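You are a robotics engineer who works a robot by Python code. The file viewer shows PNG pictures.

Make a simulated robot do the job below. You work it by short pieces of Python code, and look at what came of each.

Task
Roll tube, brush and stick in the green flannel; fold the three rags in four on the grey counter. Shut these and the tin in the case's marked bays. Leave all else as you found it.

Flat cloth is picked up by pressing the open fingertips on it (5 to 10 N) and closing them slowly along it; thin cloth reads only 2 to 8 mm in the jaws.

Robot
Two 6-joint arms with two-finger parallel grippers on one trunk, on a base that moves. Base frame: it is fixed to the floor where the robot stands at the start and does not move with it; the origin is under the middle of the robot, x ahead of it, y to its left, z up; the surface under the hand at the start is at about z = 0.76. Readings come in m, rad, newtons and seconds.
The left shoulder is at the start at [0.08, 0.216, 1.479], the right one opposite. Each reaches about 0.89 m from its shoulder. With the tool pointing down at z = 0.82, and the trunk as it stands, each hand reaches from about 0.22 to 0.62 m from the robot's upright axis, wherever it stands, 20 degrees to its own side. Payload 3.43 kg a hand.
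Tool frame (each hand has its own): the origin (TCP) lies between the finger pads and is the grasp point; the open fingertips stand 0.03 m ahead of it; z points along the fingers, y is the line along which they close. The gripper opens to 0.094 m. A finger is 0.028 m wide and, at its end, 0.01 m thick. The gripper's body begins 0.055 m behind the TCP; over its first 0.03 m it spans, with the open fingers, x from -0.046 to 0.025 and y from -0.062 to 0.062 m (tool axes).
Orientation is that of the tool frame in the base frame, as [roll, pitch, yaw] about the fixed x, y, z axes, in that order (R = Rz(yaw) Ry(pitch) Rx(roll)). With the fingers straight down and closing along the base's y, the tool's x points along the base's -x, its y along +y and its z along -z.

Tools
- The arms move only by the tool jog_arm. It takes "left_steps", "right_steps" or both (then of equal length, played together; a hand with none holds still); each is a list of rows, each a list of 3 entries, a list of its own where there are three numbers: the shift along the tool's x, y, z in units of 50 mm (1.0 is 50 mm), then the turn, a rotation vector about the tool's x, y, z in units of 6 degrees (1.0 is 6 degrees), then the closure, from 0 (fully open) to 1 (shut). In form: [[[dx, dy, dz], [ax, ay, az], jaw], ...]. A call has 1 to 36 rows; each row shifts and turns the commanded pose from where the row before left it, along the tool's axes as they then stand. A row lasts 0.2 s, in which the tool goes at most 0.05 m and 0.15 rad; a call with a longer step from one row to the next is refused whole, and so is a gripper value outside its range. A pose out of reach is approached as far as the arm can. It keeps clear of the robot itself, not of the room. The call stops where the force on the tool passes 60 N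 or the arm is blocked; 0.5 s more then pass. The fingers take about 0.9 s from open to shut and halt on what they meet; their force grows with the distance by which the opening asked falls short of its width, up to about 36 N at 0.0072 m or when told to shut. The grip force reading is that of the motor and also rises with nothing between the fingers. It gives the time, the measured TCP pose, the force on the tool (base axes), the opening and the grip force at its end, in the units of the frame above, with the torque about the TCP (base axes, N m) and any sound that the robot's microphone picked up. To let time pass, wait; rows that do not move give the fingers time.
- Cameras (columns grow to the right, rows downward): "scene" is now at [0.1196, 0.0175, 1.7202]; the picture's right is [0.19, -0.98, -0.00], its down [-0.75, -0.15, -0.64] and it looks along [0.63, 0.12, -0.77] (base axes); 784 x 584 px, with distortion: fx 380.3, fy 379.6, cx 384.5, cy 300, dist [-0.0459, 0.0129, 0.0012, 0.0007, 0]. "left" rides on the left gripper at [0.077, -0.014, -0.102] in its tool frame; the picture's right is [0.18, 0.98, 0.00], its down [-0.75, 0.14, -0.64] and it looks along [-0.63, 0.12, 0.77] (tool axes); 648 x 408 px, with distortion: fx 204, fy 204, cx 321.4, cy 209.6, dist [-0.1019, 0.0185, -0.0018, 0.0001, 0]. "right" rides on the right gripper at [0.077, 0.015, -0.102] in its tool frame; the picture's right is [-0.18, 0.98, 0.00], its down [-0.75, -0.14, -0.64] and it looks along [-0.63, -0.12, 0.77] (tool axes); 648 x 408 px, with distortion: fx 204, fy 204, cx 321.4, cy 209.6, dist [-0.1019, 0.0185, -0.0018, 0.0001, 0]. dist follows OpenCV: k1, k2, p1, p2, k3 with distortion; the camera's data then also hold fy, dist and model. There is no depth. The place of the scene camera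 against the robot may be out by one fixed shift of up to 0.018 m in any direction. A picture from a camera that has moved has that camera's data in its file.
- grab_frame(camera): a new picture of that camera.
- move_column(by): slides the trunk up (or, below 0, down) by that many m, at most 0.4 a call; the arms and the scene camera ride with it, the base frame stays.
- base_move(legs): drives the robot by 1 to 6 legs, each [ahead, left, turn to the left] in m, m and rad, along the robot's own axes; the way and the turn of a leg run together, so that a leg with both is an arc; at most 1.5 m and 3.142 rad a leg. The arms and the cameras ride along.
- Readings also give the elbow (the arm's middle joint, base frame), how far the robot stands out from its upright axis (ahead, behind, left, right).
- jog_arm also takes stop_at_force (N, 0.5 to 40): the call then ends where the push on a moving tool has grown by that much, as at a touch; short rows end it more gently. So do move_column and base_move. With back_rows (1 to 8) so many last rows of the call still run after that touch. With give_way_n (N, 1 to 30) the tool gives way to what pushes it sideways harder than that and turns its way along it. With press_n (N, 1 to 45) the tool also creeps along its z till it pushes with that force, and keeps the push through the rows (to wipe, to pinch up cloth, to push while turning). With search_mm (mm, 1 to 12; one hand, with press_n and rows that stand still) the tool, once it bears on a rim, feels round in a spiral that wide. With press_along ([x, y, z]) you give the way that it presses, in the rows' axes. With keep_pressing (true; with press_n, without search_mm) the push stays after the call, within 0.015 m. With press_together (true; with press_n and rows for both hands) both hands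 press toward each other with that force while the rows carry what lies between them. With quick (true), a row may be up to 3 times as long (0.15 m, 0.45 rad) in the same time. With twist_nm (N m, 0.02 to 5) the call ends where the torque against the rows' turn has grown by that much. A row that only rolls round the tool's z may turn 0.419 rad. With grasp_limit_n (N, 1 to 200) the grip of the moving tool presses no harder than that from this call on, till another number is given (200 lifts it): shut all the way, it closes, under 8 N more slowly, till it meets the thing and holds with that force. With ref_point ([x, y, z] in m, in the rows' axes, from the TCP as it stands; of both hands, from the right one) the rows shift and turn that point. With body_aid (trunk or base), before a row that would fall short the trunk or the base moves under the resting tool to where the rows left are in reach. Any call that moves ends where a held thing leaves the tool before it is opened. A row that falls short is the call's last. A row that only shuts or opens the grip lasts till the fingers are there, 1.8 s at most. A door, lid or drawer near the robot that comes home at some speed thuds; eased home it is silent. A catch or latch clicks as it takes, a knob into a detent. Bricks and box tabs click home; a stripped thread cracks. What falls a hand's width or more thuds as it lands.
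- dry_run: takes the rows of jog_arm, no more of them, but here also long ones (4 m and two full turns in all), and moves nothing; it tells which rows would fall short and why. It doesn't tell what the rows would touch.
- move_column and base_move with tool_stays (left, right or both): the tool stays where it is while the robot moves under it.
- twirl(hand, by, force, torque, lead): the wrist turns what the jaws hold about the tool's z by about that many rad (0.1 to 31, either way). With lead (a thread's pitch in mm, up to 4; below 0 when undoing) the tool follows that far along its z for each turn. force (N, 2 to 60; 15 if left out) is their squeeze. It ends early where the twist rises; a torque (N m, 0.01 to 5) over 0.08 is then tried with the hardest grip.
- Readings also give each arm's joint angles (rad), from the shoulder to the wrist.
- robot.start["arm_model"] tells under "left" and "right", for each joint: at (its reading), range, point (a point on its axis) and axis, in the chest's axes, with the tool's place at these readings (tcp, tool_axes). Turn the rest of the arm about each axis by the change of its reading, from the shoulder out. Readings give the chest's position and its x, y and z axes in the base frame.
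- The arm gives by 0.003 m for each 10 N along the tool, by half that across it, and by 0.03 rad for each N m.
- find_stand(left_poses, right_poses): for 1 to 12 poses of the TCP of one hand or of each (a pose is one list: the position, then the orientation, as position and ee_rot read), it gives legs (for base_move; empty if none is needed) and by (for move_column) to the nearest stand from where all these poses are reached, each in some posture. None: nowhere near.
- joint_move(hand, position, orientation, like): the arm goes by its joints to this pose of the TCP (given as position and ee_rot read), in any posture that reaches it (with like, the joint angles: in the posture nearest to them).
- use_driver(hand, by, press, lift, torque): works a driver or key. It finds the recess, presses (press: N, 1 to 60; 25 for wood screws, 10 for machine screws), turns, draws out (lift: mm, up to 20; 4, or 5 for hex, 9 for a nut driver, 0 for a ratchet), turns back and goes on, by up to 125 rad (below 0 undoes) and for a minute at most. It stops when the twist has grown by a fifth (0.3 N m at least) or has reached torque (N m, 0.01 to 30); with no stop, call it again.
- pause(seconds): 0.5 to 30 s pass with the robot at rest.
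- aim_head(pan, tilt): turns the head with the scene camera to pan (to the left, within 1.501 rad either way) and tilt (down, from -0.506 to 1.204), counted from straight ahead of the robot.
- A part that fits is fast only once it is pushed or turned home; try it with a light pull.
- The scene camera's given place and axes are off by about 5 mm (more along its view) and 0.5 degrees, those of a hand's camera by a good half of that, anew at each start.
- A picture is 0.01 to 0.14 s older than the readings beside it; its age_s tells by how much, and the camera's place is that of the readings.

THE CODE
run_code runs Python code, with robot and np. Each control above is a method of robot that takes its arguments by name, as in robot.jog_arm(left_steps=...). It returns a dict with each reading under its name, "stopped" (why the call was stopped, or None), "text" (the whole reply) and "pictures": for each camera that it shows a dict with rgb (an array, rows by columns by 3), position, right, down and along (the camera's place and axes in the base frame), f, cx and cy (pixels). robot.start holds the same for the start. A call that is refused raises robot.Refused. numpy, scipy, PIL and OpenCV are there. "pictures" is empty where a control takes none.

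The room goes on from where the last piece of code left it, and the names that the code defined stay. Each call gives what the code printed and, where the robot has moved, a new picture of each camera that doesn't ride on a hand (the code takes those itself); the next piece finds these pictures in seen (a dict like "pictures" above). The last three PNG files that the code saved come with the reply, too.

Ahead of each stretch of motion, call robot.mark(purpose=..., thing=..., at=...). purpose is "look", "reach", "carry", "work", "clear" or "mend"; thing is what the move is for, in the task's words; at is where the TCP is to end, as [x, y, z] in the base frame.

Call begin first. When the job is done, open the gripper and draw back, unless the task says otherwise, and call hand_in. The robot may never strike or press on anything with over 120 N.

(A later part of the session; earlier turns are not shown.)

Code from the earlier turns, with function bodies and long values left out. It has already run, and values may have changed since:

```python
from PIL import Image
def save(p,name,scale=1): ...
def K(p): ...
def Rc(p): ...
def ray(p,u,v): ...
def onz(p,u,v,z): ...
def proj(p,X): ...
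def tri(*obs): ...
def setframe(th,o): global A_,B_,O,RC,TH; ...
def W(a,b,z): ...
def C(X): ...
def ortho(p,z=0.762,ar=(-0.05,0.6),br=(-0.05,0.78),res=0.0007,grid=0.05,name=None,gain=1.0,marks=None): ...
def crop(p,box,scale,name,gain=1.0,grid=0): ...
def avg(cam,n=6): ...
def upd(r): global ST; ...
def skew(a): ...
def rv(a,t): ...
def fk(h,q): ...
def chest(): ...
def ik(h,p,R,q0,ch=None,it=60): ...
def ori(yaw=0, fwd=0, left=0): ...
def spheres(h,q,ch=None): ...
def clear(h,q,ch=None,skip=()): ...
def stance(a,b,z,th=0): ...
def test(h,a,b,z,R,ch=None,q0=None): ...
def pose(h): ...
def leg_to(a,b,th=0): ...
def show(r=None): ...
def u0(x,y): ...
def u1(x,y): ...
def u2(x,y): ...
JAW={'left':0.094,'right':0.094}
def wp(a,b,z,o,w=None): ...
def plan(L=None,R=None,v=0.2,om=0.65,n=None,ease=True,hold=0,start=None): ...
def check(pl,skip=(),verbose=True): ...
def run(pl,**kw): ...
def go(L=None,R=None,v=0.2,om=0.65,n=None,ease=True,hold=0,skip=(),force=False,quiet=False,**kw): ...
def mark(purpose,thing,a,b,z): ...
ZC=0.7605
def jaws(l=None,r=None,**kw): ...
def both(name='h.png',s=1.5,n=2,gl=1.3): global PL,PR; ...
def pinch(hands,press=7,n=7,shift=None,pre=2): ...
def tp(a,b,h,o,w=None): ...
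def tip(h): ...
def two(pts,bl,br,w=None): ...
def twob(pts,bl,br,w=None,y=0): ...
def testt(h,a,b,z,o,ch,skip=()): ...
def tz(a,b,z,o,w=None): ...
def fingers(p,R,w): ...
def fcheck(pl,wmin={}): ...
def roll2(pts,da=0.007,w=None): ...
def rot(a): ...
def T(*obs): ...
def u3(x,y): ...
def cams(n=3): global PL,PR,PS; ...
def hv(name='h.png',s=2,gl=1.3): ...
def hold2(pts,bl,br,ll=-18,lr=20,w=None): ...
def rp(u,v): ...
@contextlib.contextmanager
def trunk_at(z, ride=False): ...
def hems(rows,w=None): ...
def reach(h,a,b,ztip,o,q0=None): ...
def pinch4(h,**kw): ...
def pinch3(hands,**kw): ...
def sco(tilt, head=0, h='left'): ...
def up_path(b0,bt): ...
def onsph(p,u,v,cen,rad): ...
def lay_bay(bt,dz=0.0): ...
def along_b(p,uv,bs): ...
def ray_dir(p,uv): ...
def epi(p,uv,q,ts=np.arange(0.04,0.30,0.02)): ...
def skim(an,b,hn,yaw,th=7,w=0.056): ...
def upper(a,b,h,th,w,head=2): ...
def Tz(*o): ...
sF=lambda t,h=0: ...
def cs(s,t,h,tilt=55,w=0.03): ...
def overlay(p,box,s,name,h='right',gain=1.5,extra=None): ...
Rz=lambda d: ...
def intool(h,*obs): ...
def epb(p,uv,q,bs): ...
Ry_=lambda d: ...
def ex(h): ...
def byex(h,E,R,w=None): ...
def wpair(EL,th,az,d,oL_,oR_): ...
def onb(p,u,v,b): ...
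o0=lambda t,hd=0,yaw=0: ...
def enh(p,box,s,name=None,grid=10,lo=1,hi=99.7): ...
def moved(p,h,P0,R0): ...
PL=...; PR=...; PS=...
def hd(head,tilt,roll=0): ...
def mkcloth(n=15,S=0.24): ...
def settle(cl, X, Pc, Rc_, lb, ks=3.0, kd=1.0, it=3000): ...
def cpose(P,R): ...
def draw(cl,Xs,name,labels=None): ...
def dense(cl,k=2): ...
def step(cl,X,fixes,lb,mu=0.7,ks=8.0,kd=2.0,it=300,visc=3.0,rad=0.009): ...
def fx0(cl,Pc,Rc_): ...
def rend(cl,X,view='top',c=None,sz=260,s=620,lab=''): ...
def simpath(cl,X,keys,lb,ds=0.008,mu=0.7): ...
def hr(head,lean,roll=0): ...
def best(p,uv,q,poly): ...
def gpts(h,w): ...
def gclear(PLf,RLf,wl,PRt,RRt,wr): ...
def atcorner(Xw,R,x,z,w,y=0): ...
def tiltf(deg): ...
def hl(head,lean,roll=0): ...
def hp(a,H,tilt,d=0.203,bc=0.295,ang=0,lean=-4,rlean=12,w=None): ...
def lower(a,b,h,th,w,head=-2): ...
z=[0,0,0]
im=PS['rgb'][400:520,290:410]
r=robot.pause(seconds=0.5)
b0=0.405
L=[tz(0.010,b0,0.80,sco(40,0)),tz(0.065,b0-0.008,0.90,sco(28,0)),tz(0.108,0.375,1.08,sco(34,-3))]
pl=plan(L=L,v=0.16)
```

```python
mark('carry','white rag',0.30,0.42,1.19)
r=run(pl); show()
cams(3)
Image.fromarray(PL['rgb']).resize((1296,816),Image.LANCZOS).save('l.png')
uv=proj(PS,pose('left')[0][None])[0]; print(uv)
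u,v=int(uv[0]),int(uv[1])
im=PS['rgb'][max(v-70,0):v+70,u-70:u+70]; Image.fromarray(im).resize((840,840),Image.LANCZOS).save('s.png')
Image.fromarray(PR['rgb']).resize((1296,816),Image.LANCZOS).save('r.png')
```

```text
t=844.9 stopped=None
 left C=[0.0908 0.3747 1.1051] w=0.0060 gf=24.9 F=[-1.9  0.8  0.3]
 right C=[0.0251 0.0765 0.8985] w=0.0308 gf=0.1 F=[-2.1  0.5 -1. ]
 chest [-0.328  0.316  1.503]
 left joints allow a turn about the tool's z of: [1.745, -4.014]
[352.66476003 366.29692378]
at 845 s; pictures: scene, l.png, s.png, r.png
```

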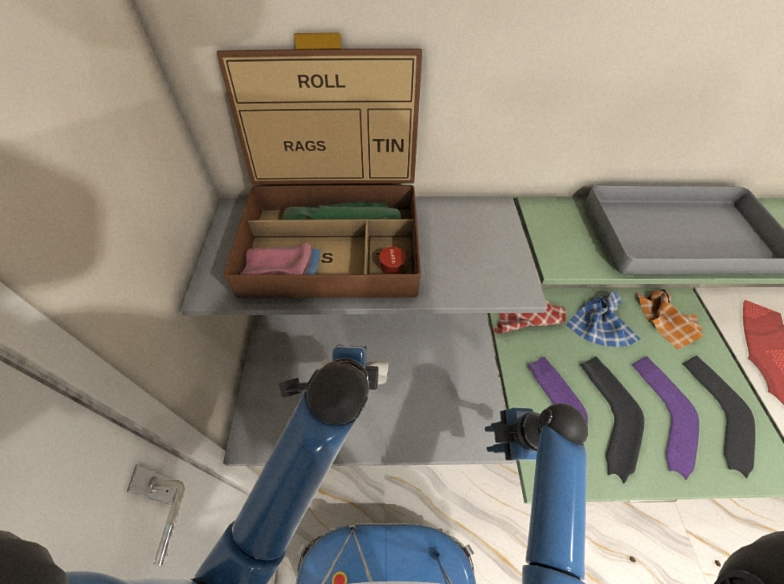

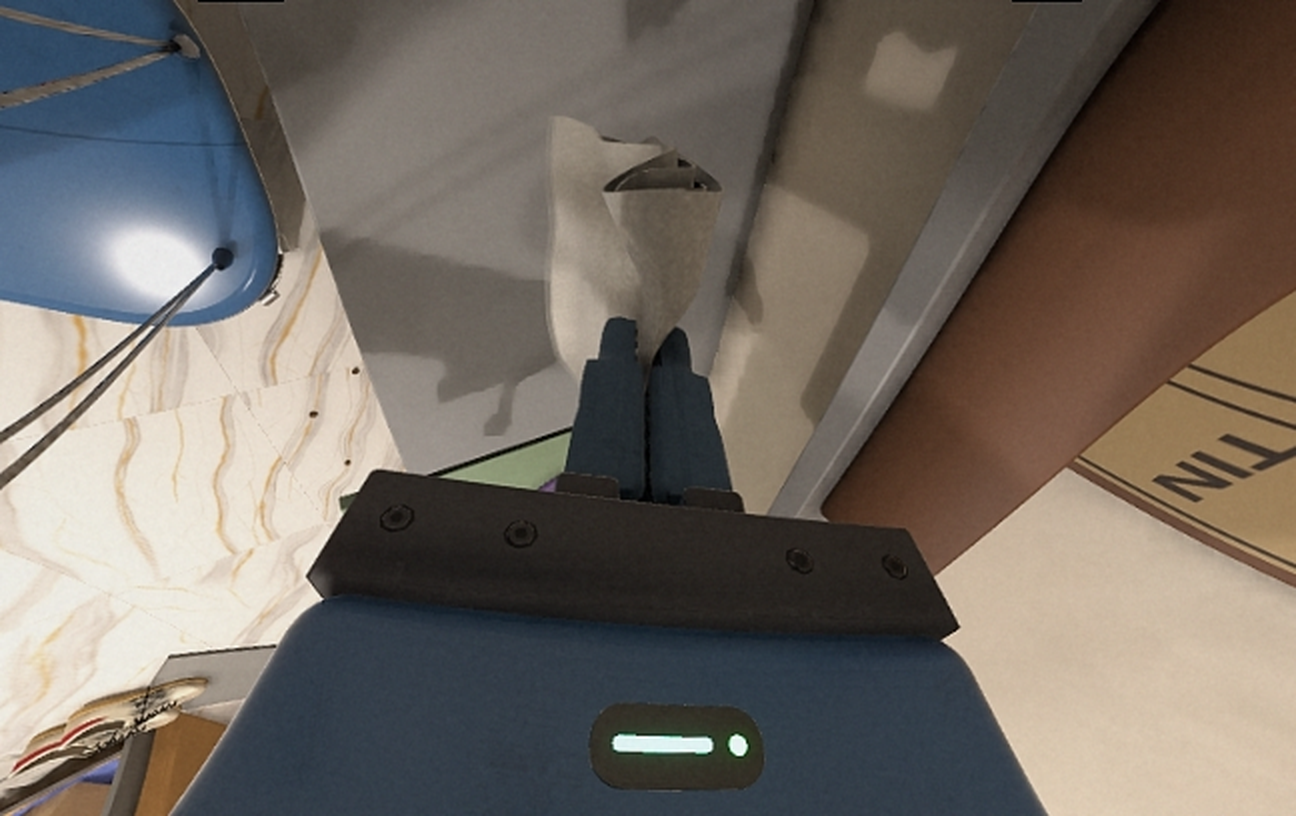

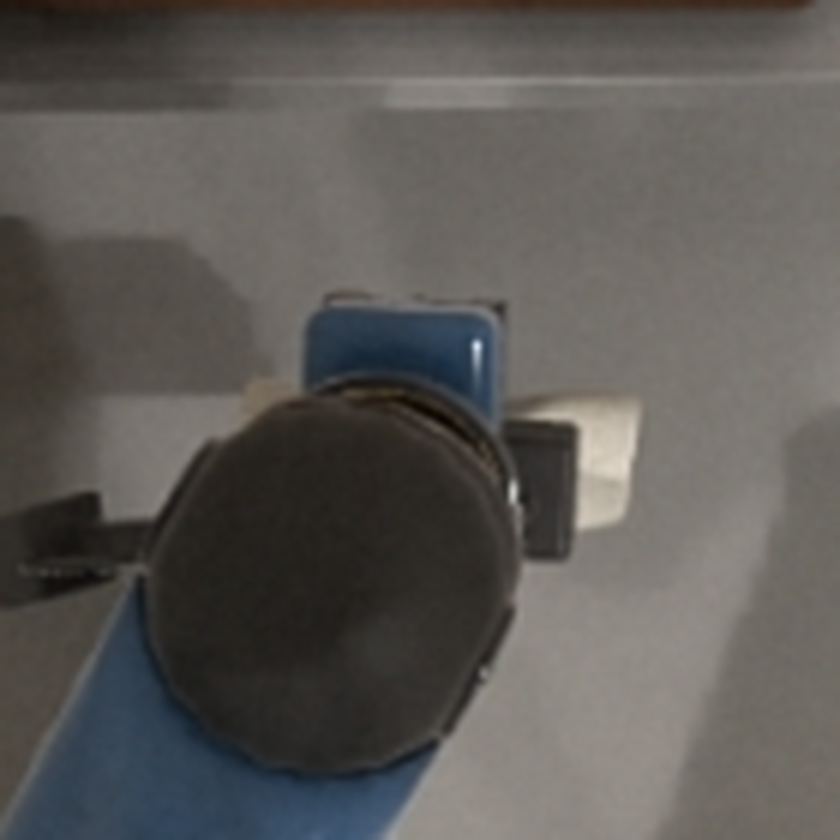

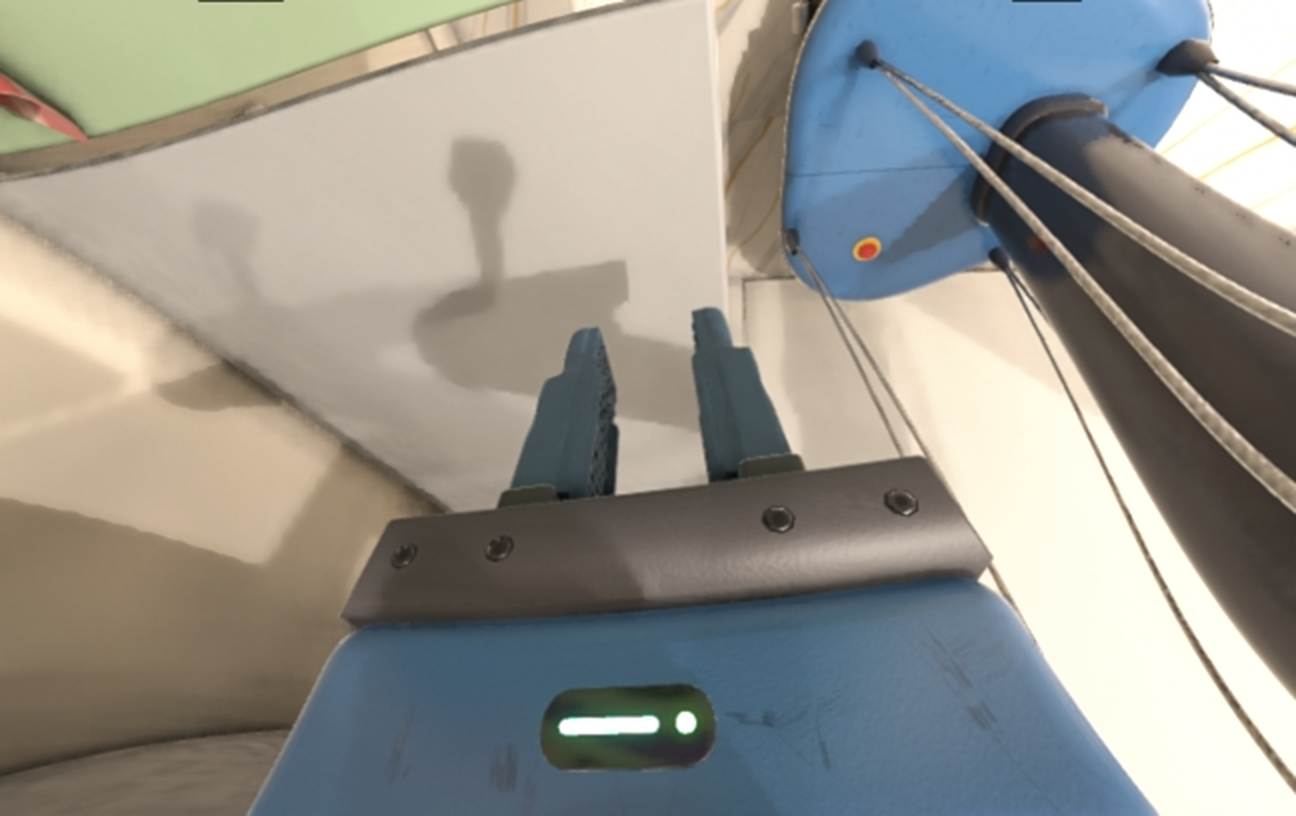

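```python
bt=0.431
L=[tz(0.132,0.345,1.24,sco(48,-10)),tz(0.182,0.365,1.325,sco(54,-9)),tz(0.265,0.415,1.332,sco(51.5,-5)),tz(0.30,bt,1.310,sco(46,-3))]
pl=plan(L=L,v=0.14)
ok=check(pl)
t=robot.dry_run(left_steps=pl['left']['rows'])['text']; print(t)
if ok and 'every row' in t:
    r=run(pl); show()
    cams(3)
    Image.fromarray(PL['rgb']).resize((1296,816),Image.LANCZOS).save('l.png')
    im=PS['rgb'][150:330,220:430]; Image.fromarray(im).resize((1050,900),Image.LANCZOS).save('s.png')
```

```text
left rows 16 ikerr 0.0000@12 clear (0.094, 'upper-handle', 0) dq 0.09 qend [-0.24  0.52  2.15 -0.14 -1.87 -1.48]
arm-arm (0.243, 'fore', 'upper', 5)
every row is in reach
t=849.0 stopped=None
 left C=[0.2777 0.4322 1.3312] w=0.0060 gf=24.1 F=[-1.4  0.3  3.5]
 right C=[0.025  0.0766 0.8985] w=0.0308 gf=0.1 F=[-2.1  0.5 -1. ]
 chest [-0.328  0.316  1.503]
 left joints allow a turn about the tool's z of: [1.396, -4.363]
at 849 s; pictures: scene, l.png, s.png
```

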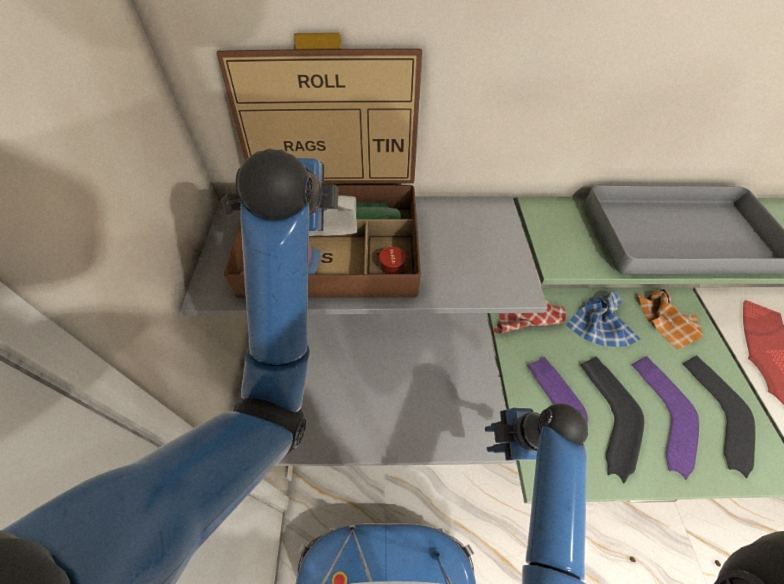

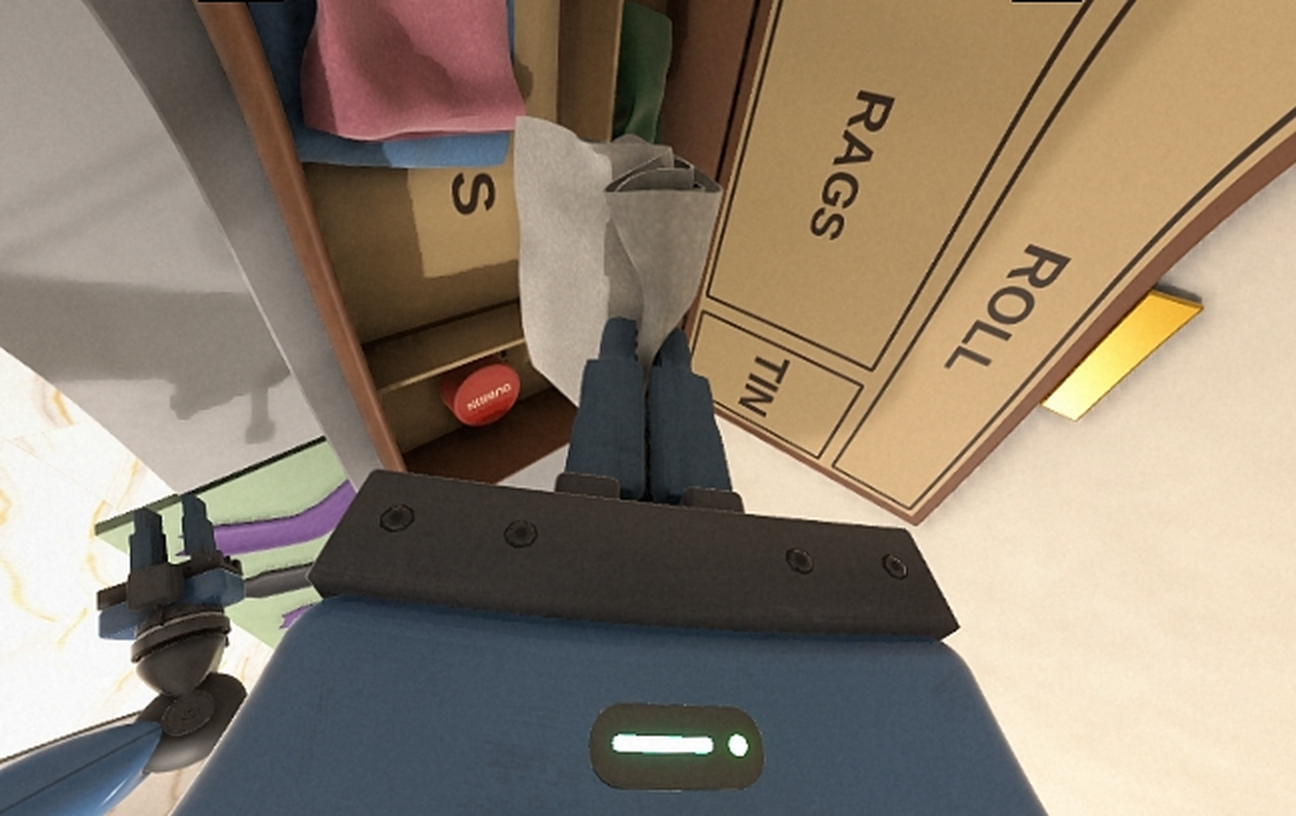

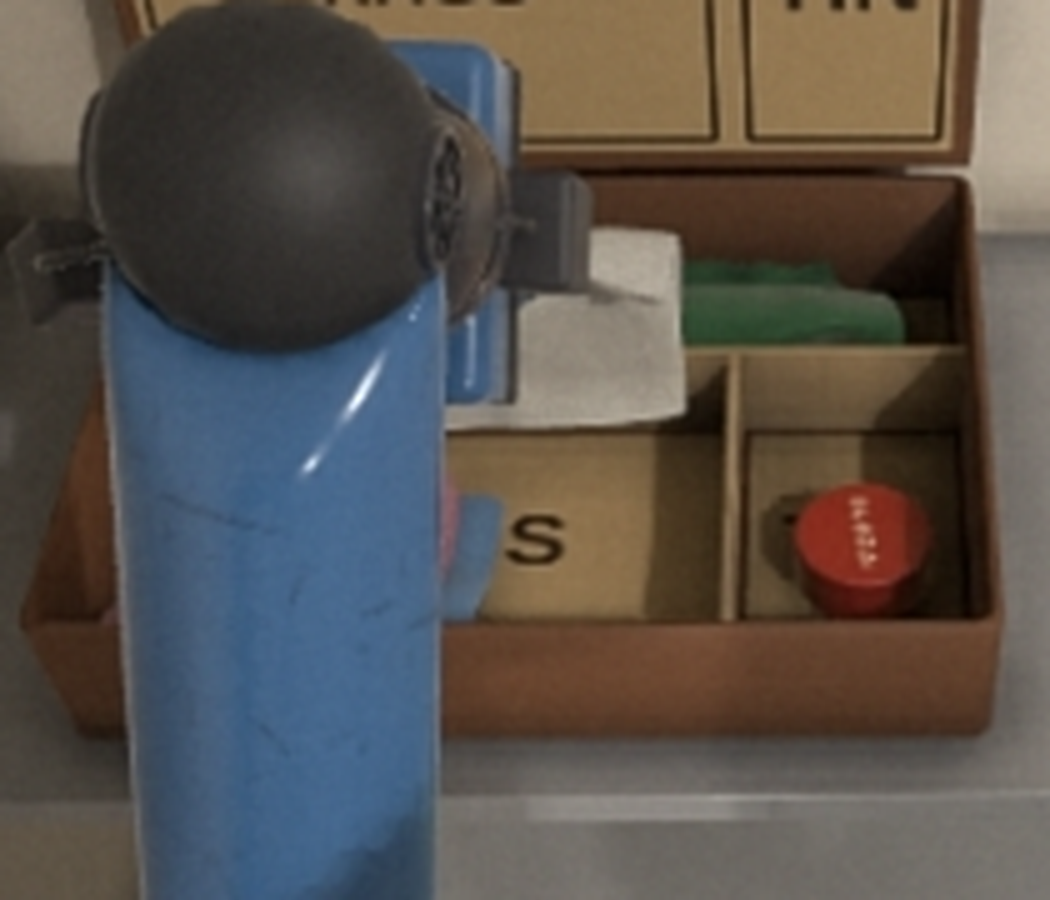

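```python
print(tip('left')+[0,0,ZC])
for b in (0.48,0.49,0.50):
    print(b,'near lower corner',onb(PL,258.5,58.5,b)+[0,0,ZC],'fold corner',onb(PL,303,95,b)+[0,0,ZC],'wave',onb(PL,360,95,b)+[0,0,ZC],'top half end',onb(PL,335,72,b)+[0,0,ZC])
for b in (0.365,0.372,0.38):
    print(b,'far lower corner scene',onb(PS,357.2,232.8,b)+[0,0,ZC],'upper',onb(PS,356,196.5,b)+[0,0,ZC], 'left cam', onb(PL,267,184,b)+[0,0,ZC])
print(Tz((PS,357.2,232.8),(PL,267,184)))
enh(PL,(220,30,400,220),5,'l.png')
```

```text
[0.2993 0.4311 1.3104]
0.48 near lower corner [0.3737 0.48   1.1106] fold corner [0.3005 0.48   1.2823] wave [0.3537 0.48   1.2918] top half end [0.4289 0.48   1.1985]
0.49 near lower corner [0.3206 0.49   1.1961] fold corner [0.2696 0.49   1.3156] wave [0.3067 0.49   1.3223] top half end [0.3591 0.49   1.2573]
0.5 near lower corner [0.2676 0.5    1.2816] fold corner [0.2388 0.5    1.349 ] wave [0.2597 0.5    1.3527] top half end [0.2892 0.5    1.3161]
0.365 far lower corner scene [0.2722 0.365  1.2628] upper [0.3005 0.365  1.32  ] left cam [0.3121 0.365  1.2195]
0.372 far lower corner scene [0.342  0.372  1.1945] upper [0.3743 0.372  1.2599] left cam [0.3068 0.372  1.2277]
0.38 far lower corner scene [0.4217 0.38   1.1164] upper [0.4587 0.38   1.1912] left cam [0.3007 0.38   1.237 ]
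(array([0.31 , 0.369, 1.225]), [0.0009, 0.0009])
at 849 s; pictures: l.png
```

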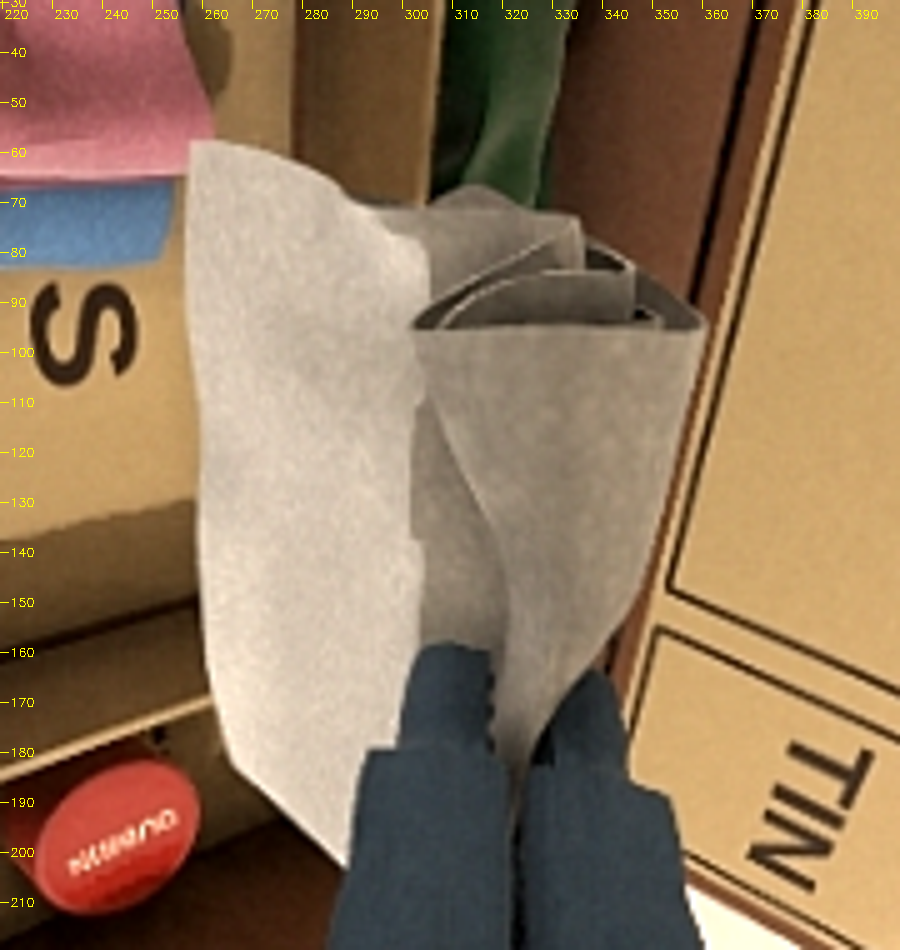

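```python
bt=0.434
L=[tz(0.322,bt,1.275,sco(39,-3)),tz(0.342,bt,1.246,sco(33,-3)),tz(0.356,bt,1.228,sco(31,-3)),tz(0.352,bt,1.211,sco(28,-3))]
pl=plan(L=L,v=0.08)
ok=check(pl)
t=robot.dry_run(left_steps=pl['left']['rows'])['text']; print(t)
if ok and 'every row' in t:
    r=run(pl); show()
    cams(3)
    Image.fromarray(PL['rgb']).resize((1296,816),Image.LANCZOS).save('l.png')
    im=PS['rgb'][150:330,220:430]; Image.fromarray(im).resize((1050,900),Image.LANCZOS).save('s.png')
```

```text
left rows 9 ikerr 0.0000@9 clear (0.063, 'body-cfront', 9) dq 0.07 qend [-0.19  0.62  1.7  -0.07 -1.83 -1.47]
arm-arm (0.298, 'upper', 'upper', 0)
every row is in reach
t=851.3 stopped=None
 left C=[0.3382 0.4343 1.2367] w=0.0060 gf=24.6 F=[1.8 0.8 3.4]
 right C=[0.025  0.0765 0.8985] w=0.0308 gf=0.0 F=[-2.3  0.5 -1. ]
 chest [-0.327  0.316  1.503]
 left joints allow a turn about the tool's z of: [1.396, -4.363]
at 851 s; pictures: scene, l.png, s.png
```

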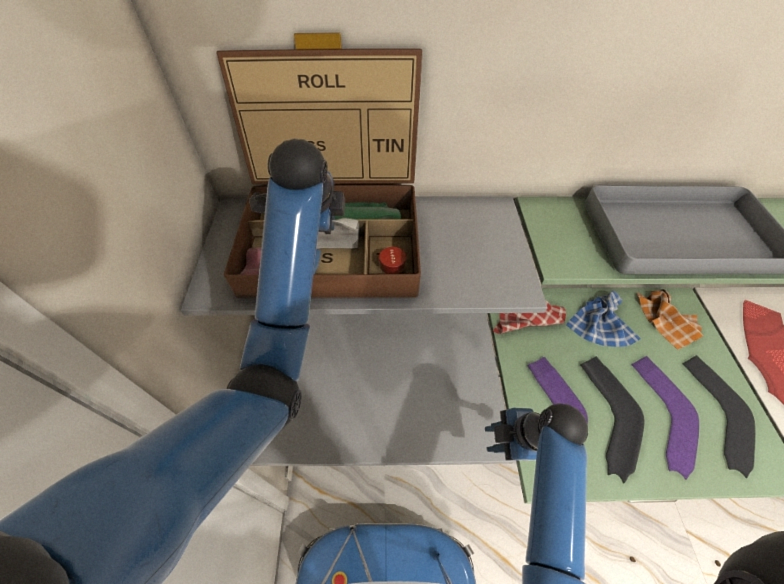

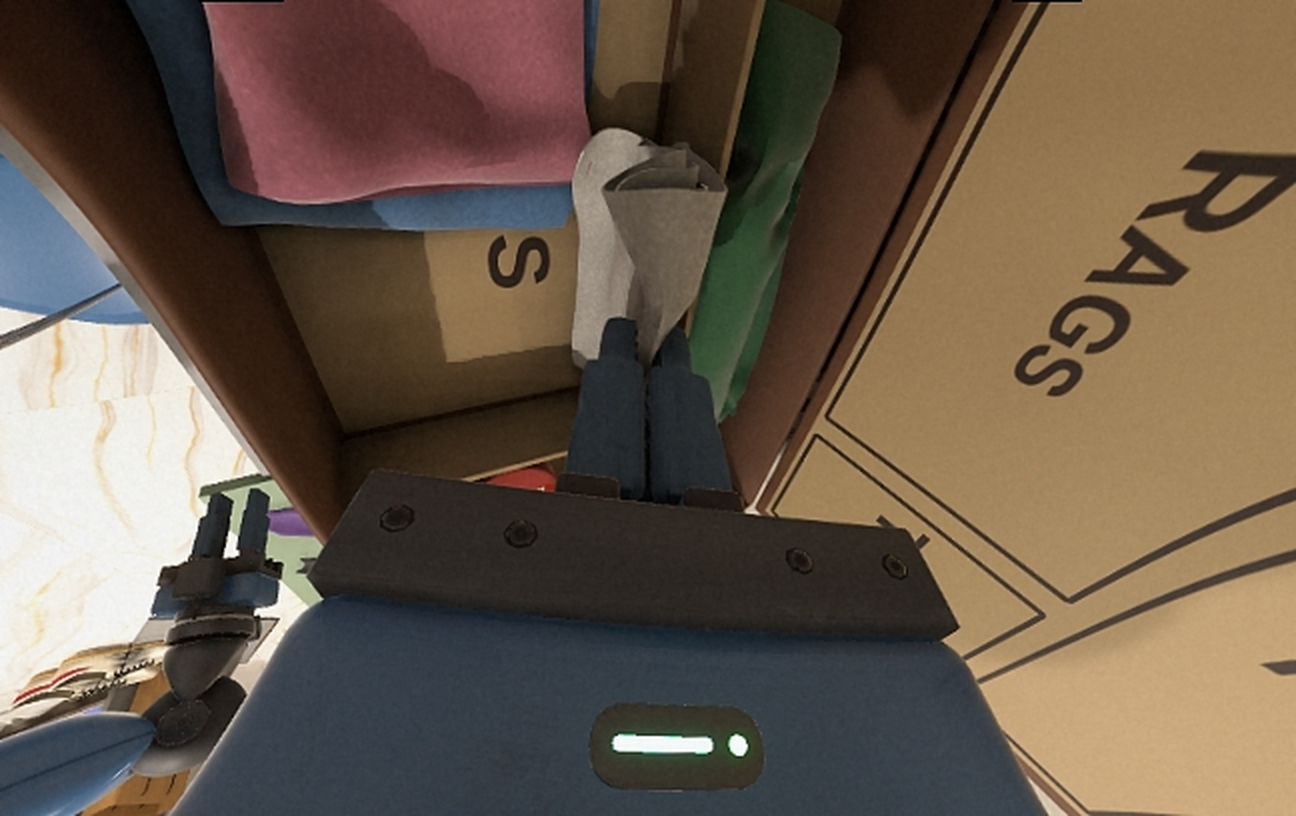

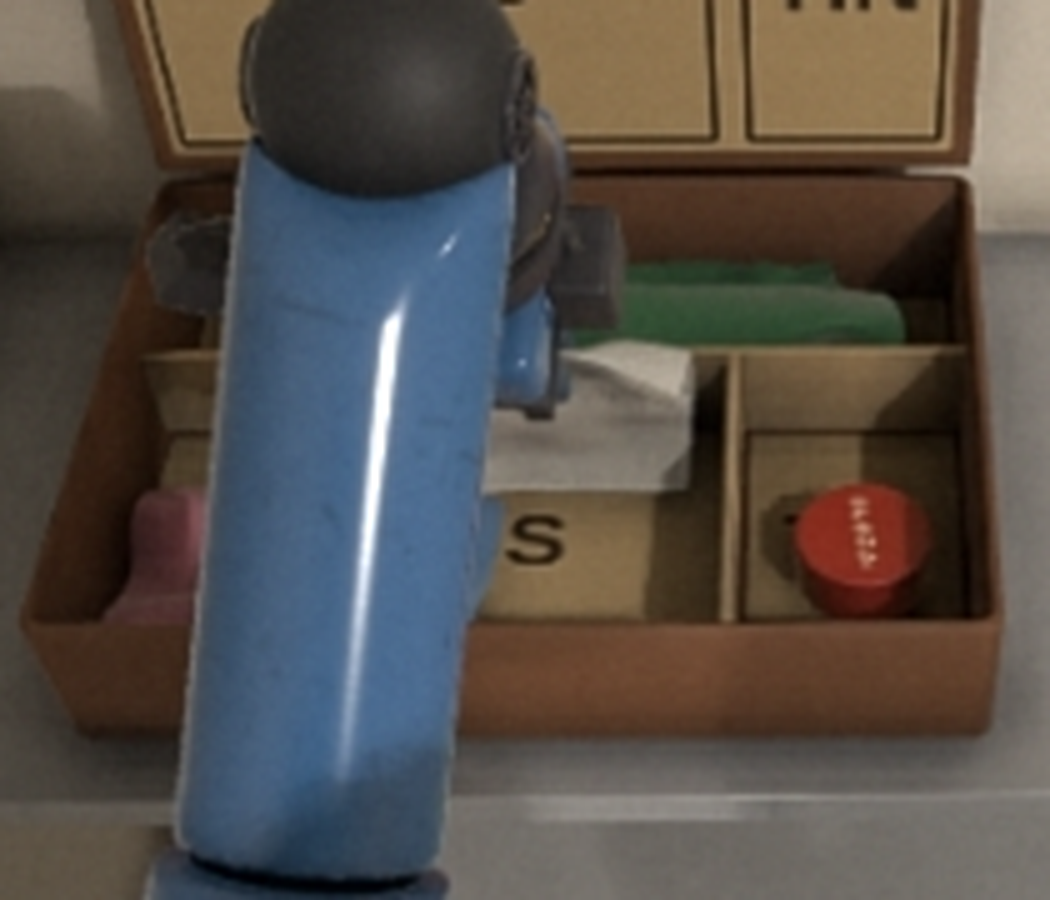

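```python
enh(PL,(240,30,400,200),6,'l.png')
print(C(onz(PL,287,100,1.14)),C(onz(PL,287,170,1.14)),C(onz(PS,350,248,1.14)),C(onz(PL,305,64,1.145)))
```

```text
[0.35041306 0.46905245 1.14      ] [0.35335933 0.39828686 1.14      ] [0.35162876 0.39109025 1.14      ] [0.36222953 0.49799472 1.145     ]
at 851 s; pictures: l.png
```

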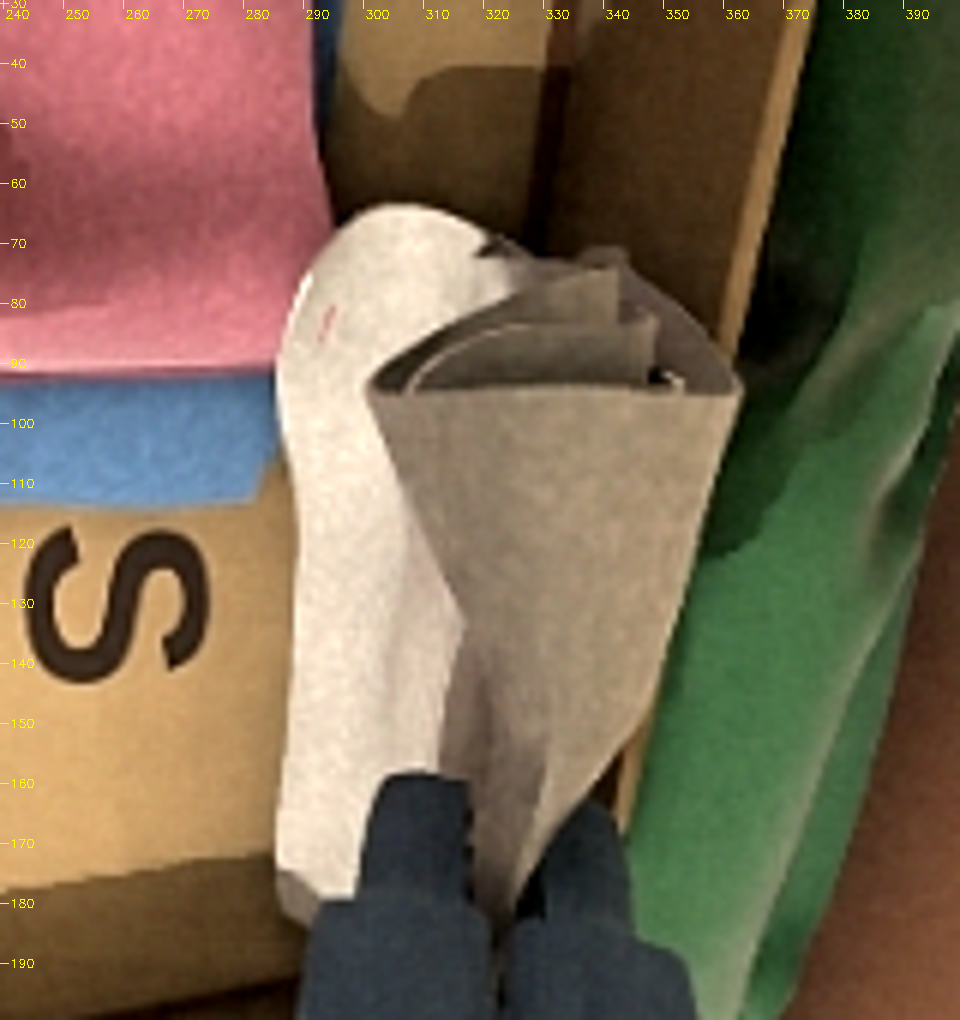

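```python
L=[tz(0.358,bt,1.230,sco(30,-3)),tz(0.372,bt,1.234,sco(30,-3)),tz(0.373,bt,1.228,sco(29,-3)),tz(0.360,bt,1.222,sco(28.5,-3)),tz(0.346,bt,1.217,sco(28,-3))]
pl=plan(L=L,v=0.05)
ok=check(pl)
t=robot.dry_run(left_steps=pl['left']['rows'])['text']; print(t)
if ok and 'every row' in t:
    r=run(pl); show()
    cams(3)
    enh(PL,(200,20,400,220),5,'l.png')
    im=PS['rgb'][150:330,220:430]; Image.fromarray(im).resize((1050,900),Image.LANCZOS).save('s.png')
```

```text
left rows 8 ikerr 0.0001@2 clear (0.062, 'body-cfront', 0) dq 0.04 qend [-0.19  0.62  1.73 -0.07 -1.86 -1.47]
arm-arm (0.302, 'upper', 'upper', 8)
every row is in reach
t=853.3 stopped=None
 left C=[0.3318 0.4344 1.2438] w=0.0060 gf=24.5 F=[0.9 0.1 1.3]
 right C=[0.0253 0.0766 0.8984] w=0.0308 gf=0.0 F=[-2.1  0.5 -1.1]
 chest [-0.327  0.316  1.503]
 left joints allow a turn about the tool's z of: [1.396, -4.363]
at 853 s; pictures: scene, l.png, s.png
```

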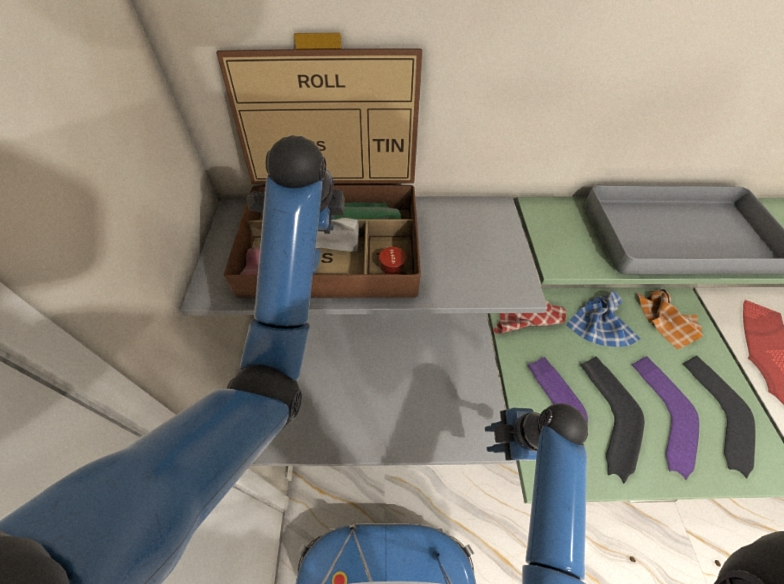

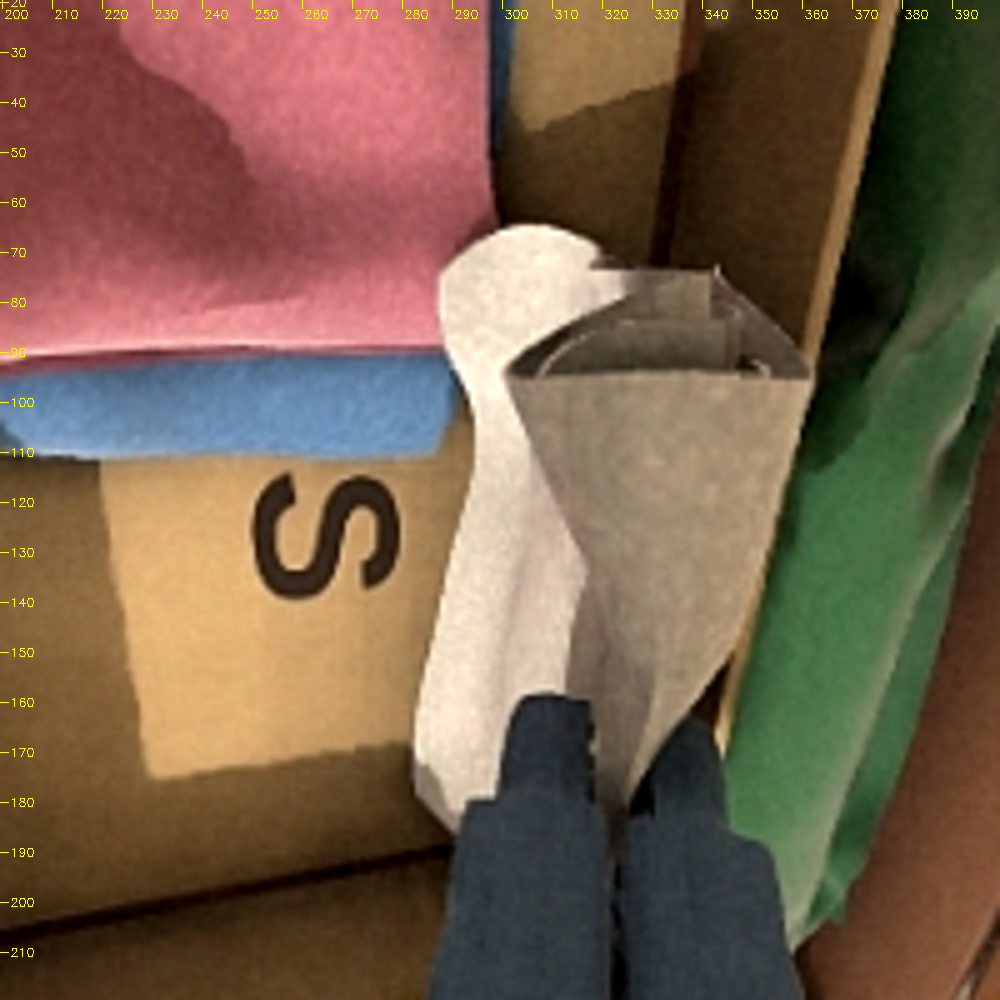

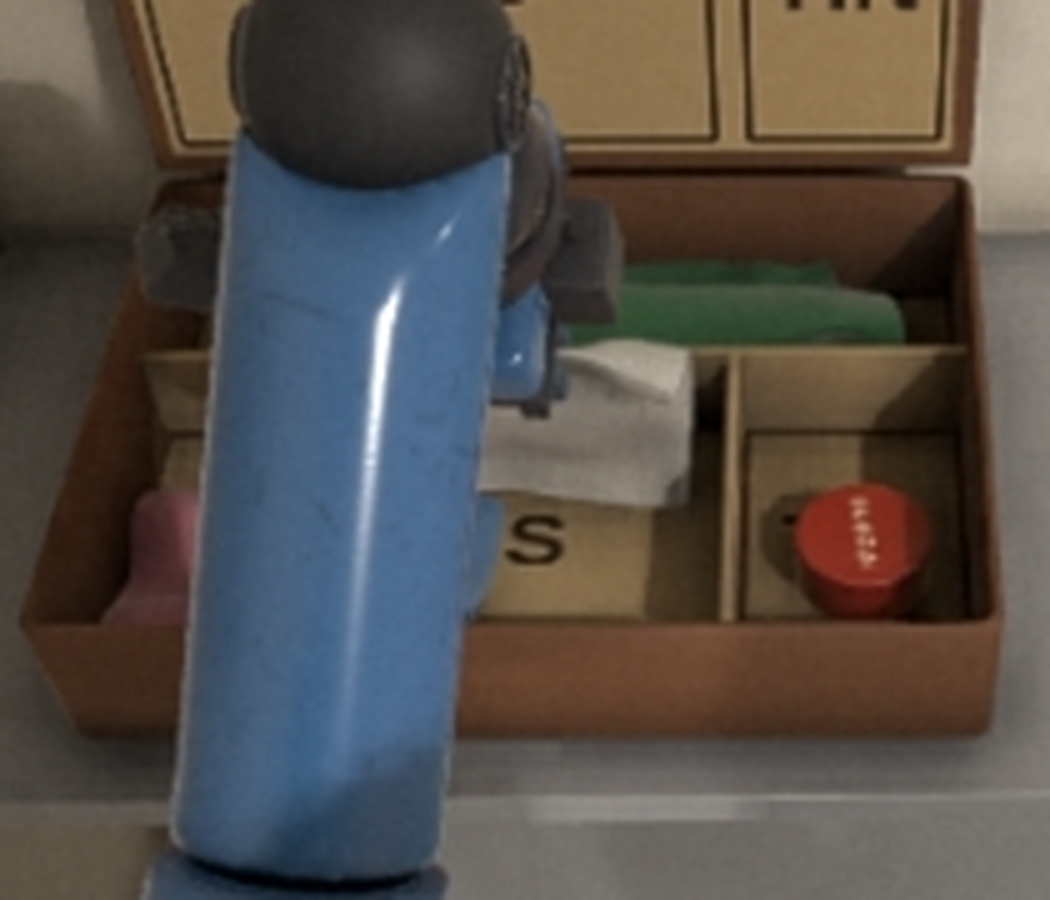

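```python
print(tip('left')+[0,0,ZC])
print(Tz((PS,354,251),(PL,283,173)), Tz((PS,357.6,250),(PL,283,178)),Tz((PS,357.6,250),(PL,290,186)))
for z_ in (1.138,1.145,1.155,1.165):
    print(z_,[C(onz(PL,u,v,z_)).round(3)[:2] for u,v in((305,65),(288,76),(294,110),(287,145),(283,173))], [C(onz(PS,u,v,z_)).round(3)[:2] for u,v in((320,248.5),(335,249),(354,251))])
enh(PS,(305,205,375,265),14,'s.png')
Image.fromarray(PL['rgb']).resize((1296,816),Image.LANCZOS).save('l.png')
```

```text
[0.3458 0.4337 1.2173]
(array([0.348, 0.384, 1.132]), [0.0015, 0.0015]) (array([0.349, 0.376, 1.133]), [0.0025, 0.0025]) (array([0.35 , 0.373, 1.14 ]), [0.0035, 0.0035])
1.138 [array([0.361, 0.496]), array([0.346, 0.486]), array([0.354, 0.457]), array([0.349, 0.422]), array([0.345, 0.389])] [array([0.352, 0.456]), array([0.351, 0.423]), array([0.345, 0.382])]
1.145 [array([0.358, 0.496]), array([0.344, 0.487]), array([0.351, 0.46 ]), array([0.346, 0.426]), array([0.343, 0.393])] [array([0.346, 0.454]), array([0.344, 0.422]), array([0.338, 0.382])]
1.155 [array([0.354, 0.497]), array([0.34 , 0.489]), array([0.347, 0.463]), array([0.342, 0.431]), array([0.339, 0.4  ])] [array([0.336, 0.452]), array([0.335, 0.42 ]), array([0.329, 0.381])]
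1.165 [array([0.349, 0.498]), array([0.336, 0.49 ]), array([0.343, 0.466]), array([0.338, 0.435]), array([0.335, 0.407])] [array([0.327, 0.45 ]), array([0.325, 0.419]), array([0.32 , 0.379])]
at 853 s; pictures: s.png, l.png
```

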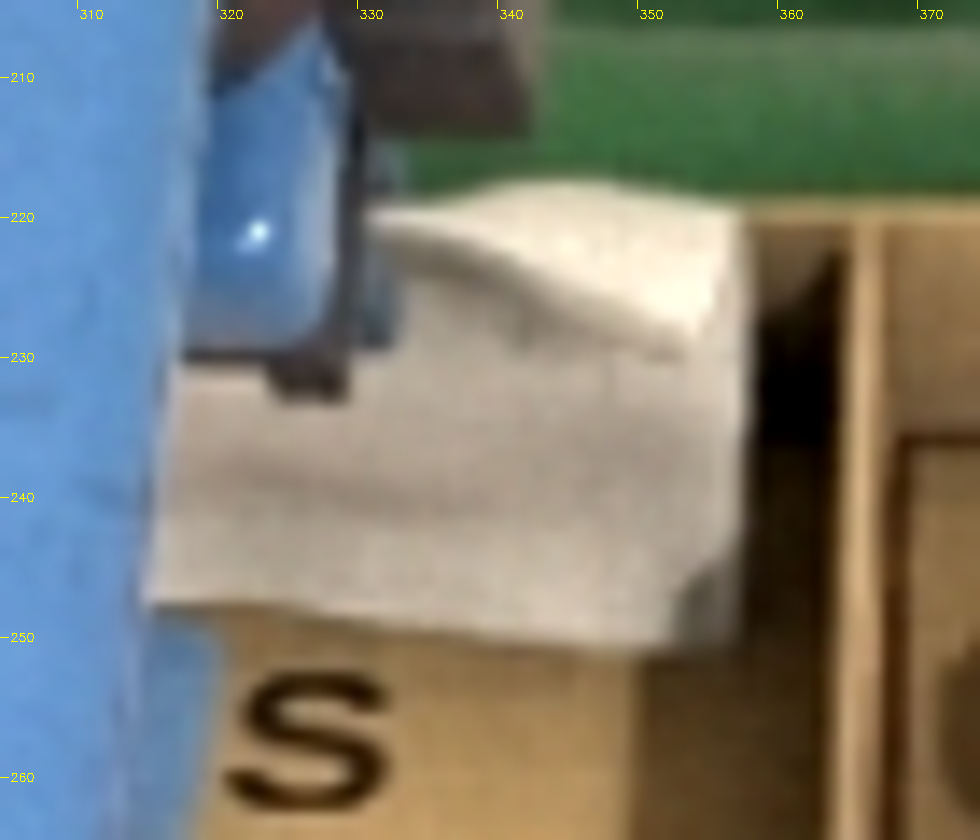

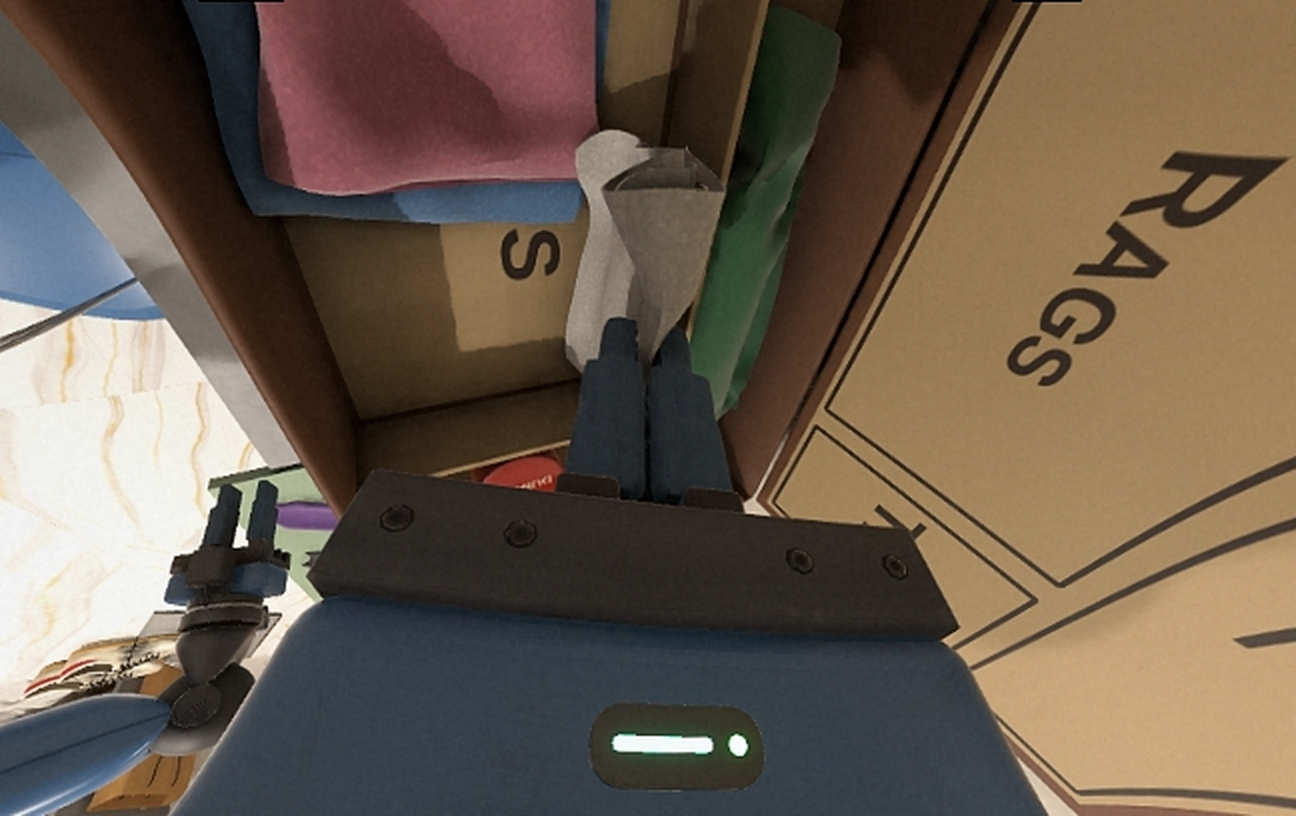

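```python
L=[tz(0.330,bt-0.001,1.223,sco(29.5,-3)),tz(0.317,bt-0.002,1.218,sco(29.5,-3)),tz(0.308,bt-0.002,1.207,sco(28,-3))]
pl=plan(L=L,v=0.04)
ok=check(pl)
t=robot.dry_run(left_steps=pl['left']['rows'])['text']; print(t)
if ok and 'every row' in t:
    r=run(pl); show()
    cams(3)
    enh(PL,(220,20,420,220),5,'l.png')
    enh(PS,(305,205,375,275),12,'s.png')
```

```text
left rows 7 ikerr 0.0001@3 clear (0.054, 'body-cfront', 7) dq 0.04 qend [-0.21  0.52  1.87 -0.08 -1.91 -1.46]
arm-arm (0.3, 'upper', 'upper', 7)
every row is in reach
t=855.0 stopped=None
 left C=[0.2942 0.4328 1.2337] w=0.0060 gf=24.2 F=[-0.   1.7  4.1]
 right C=[0.0252 0.0766 0.8985] w=0.0308 gf=0.0 F=[-2.1  0.5 -1. ]
 chest [-0.327  0.316  1.503]
 left joints allow a turn about the tool's z of: [1.396, -4.363]
at 855 s; pictures: scene, l.png, s.png
```

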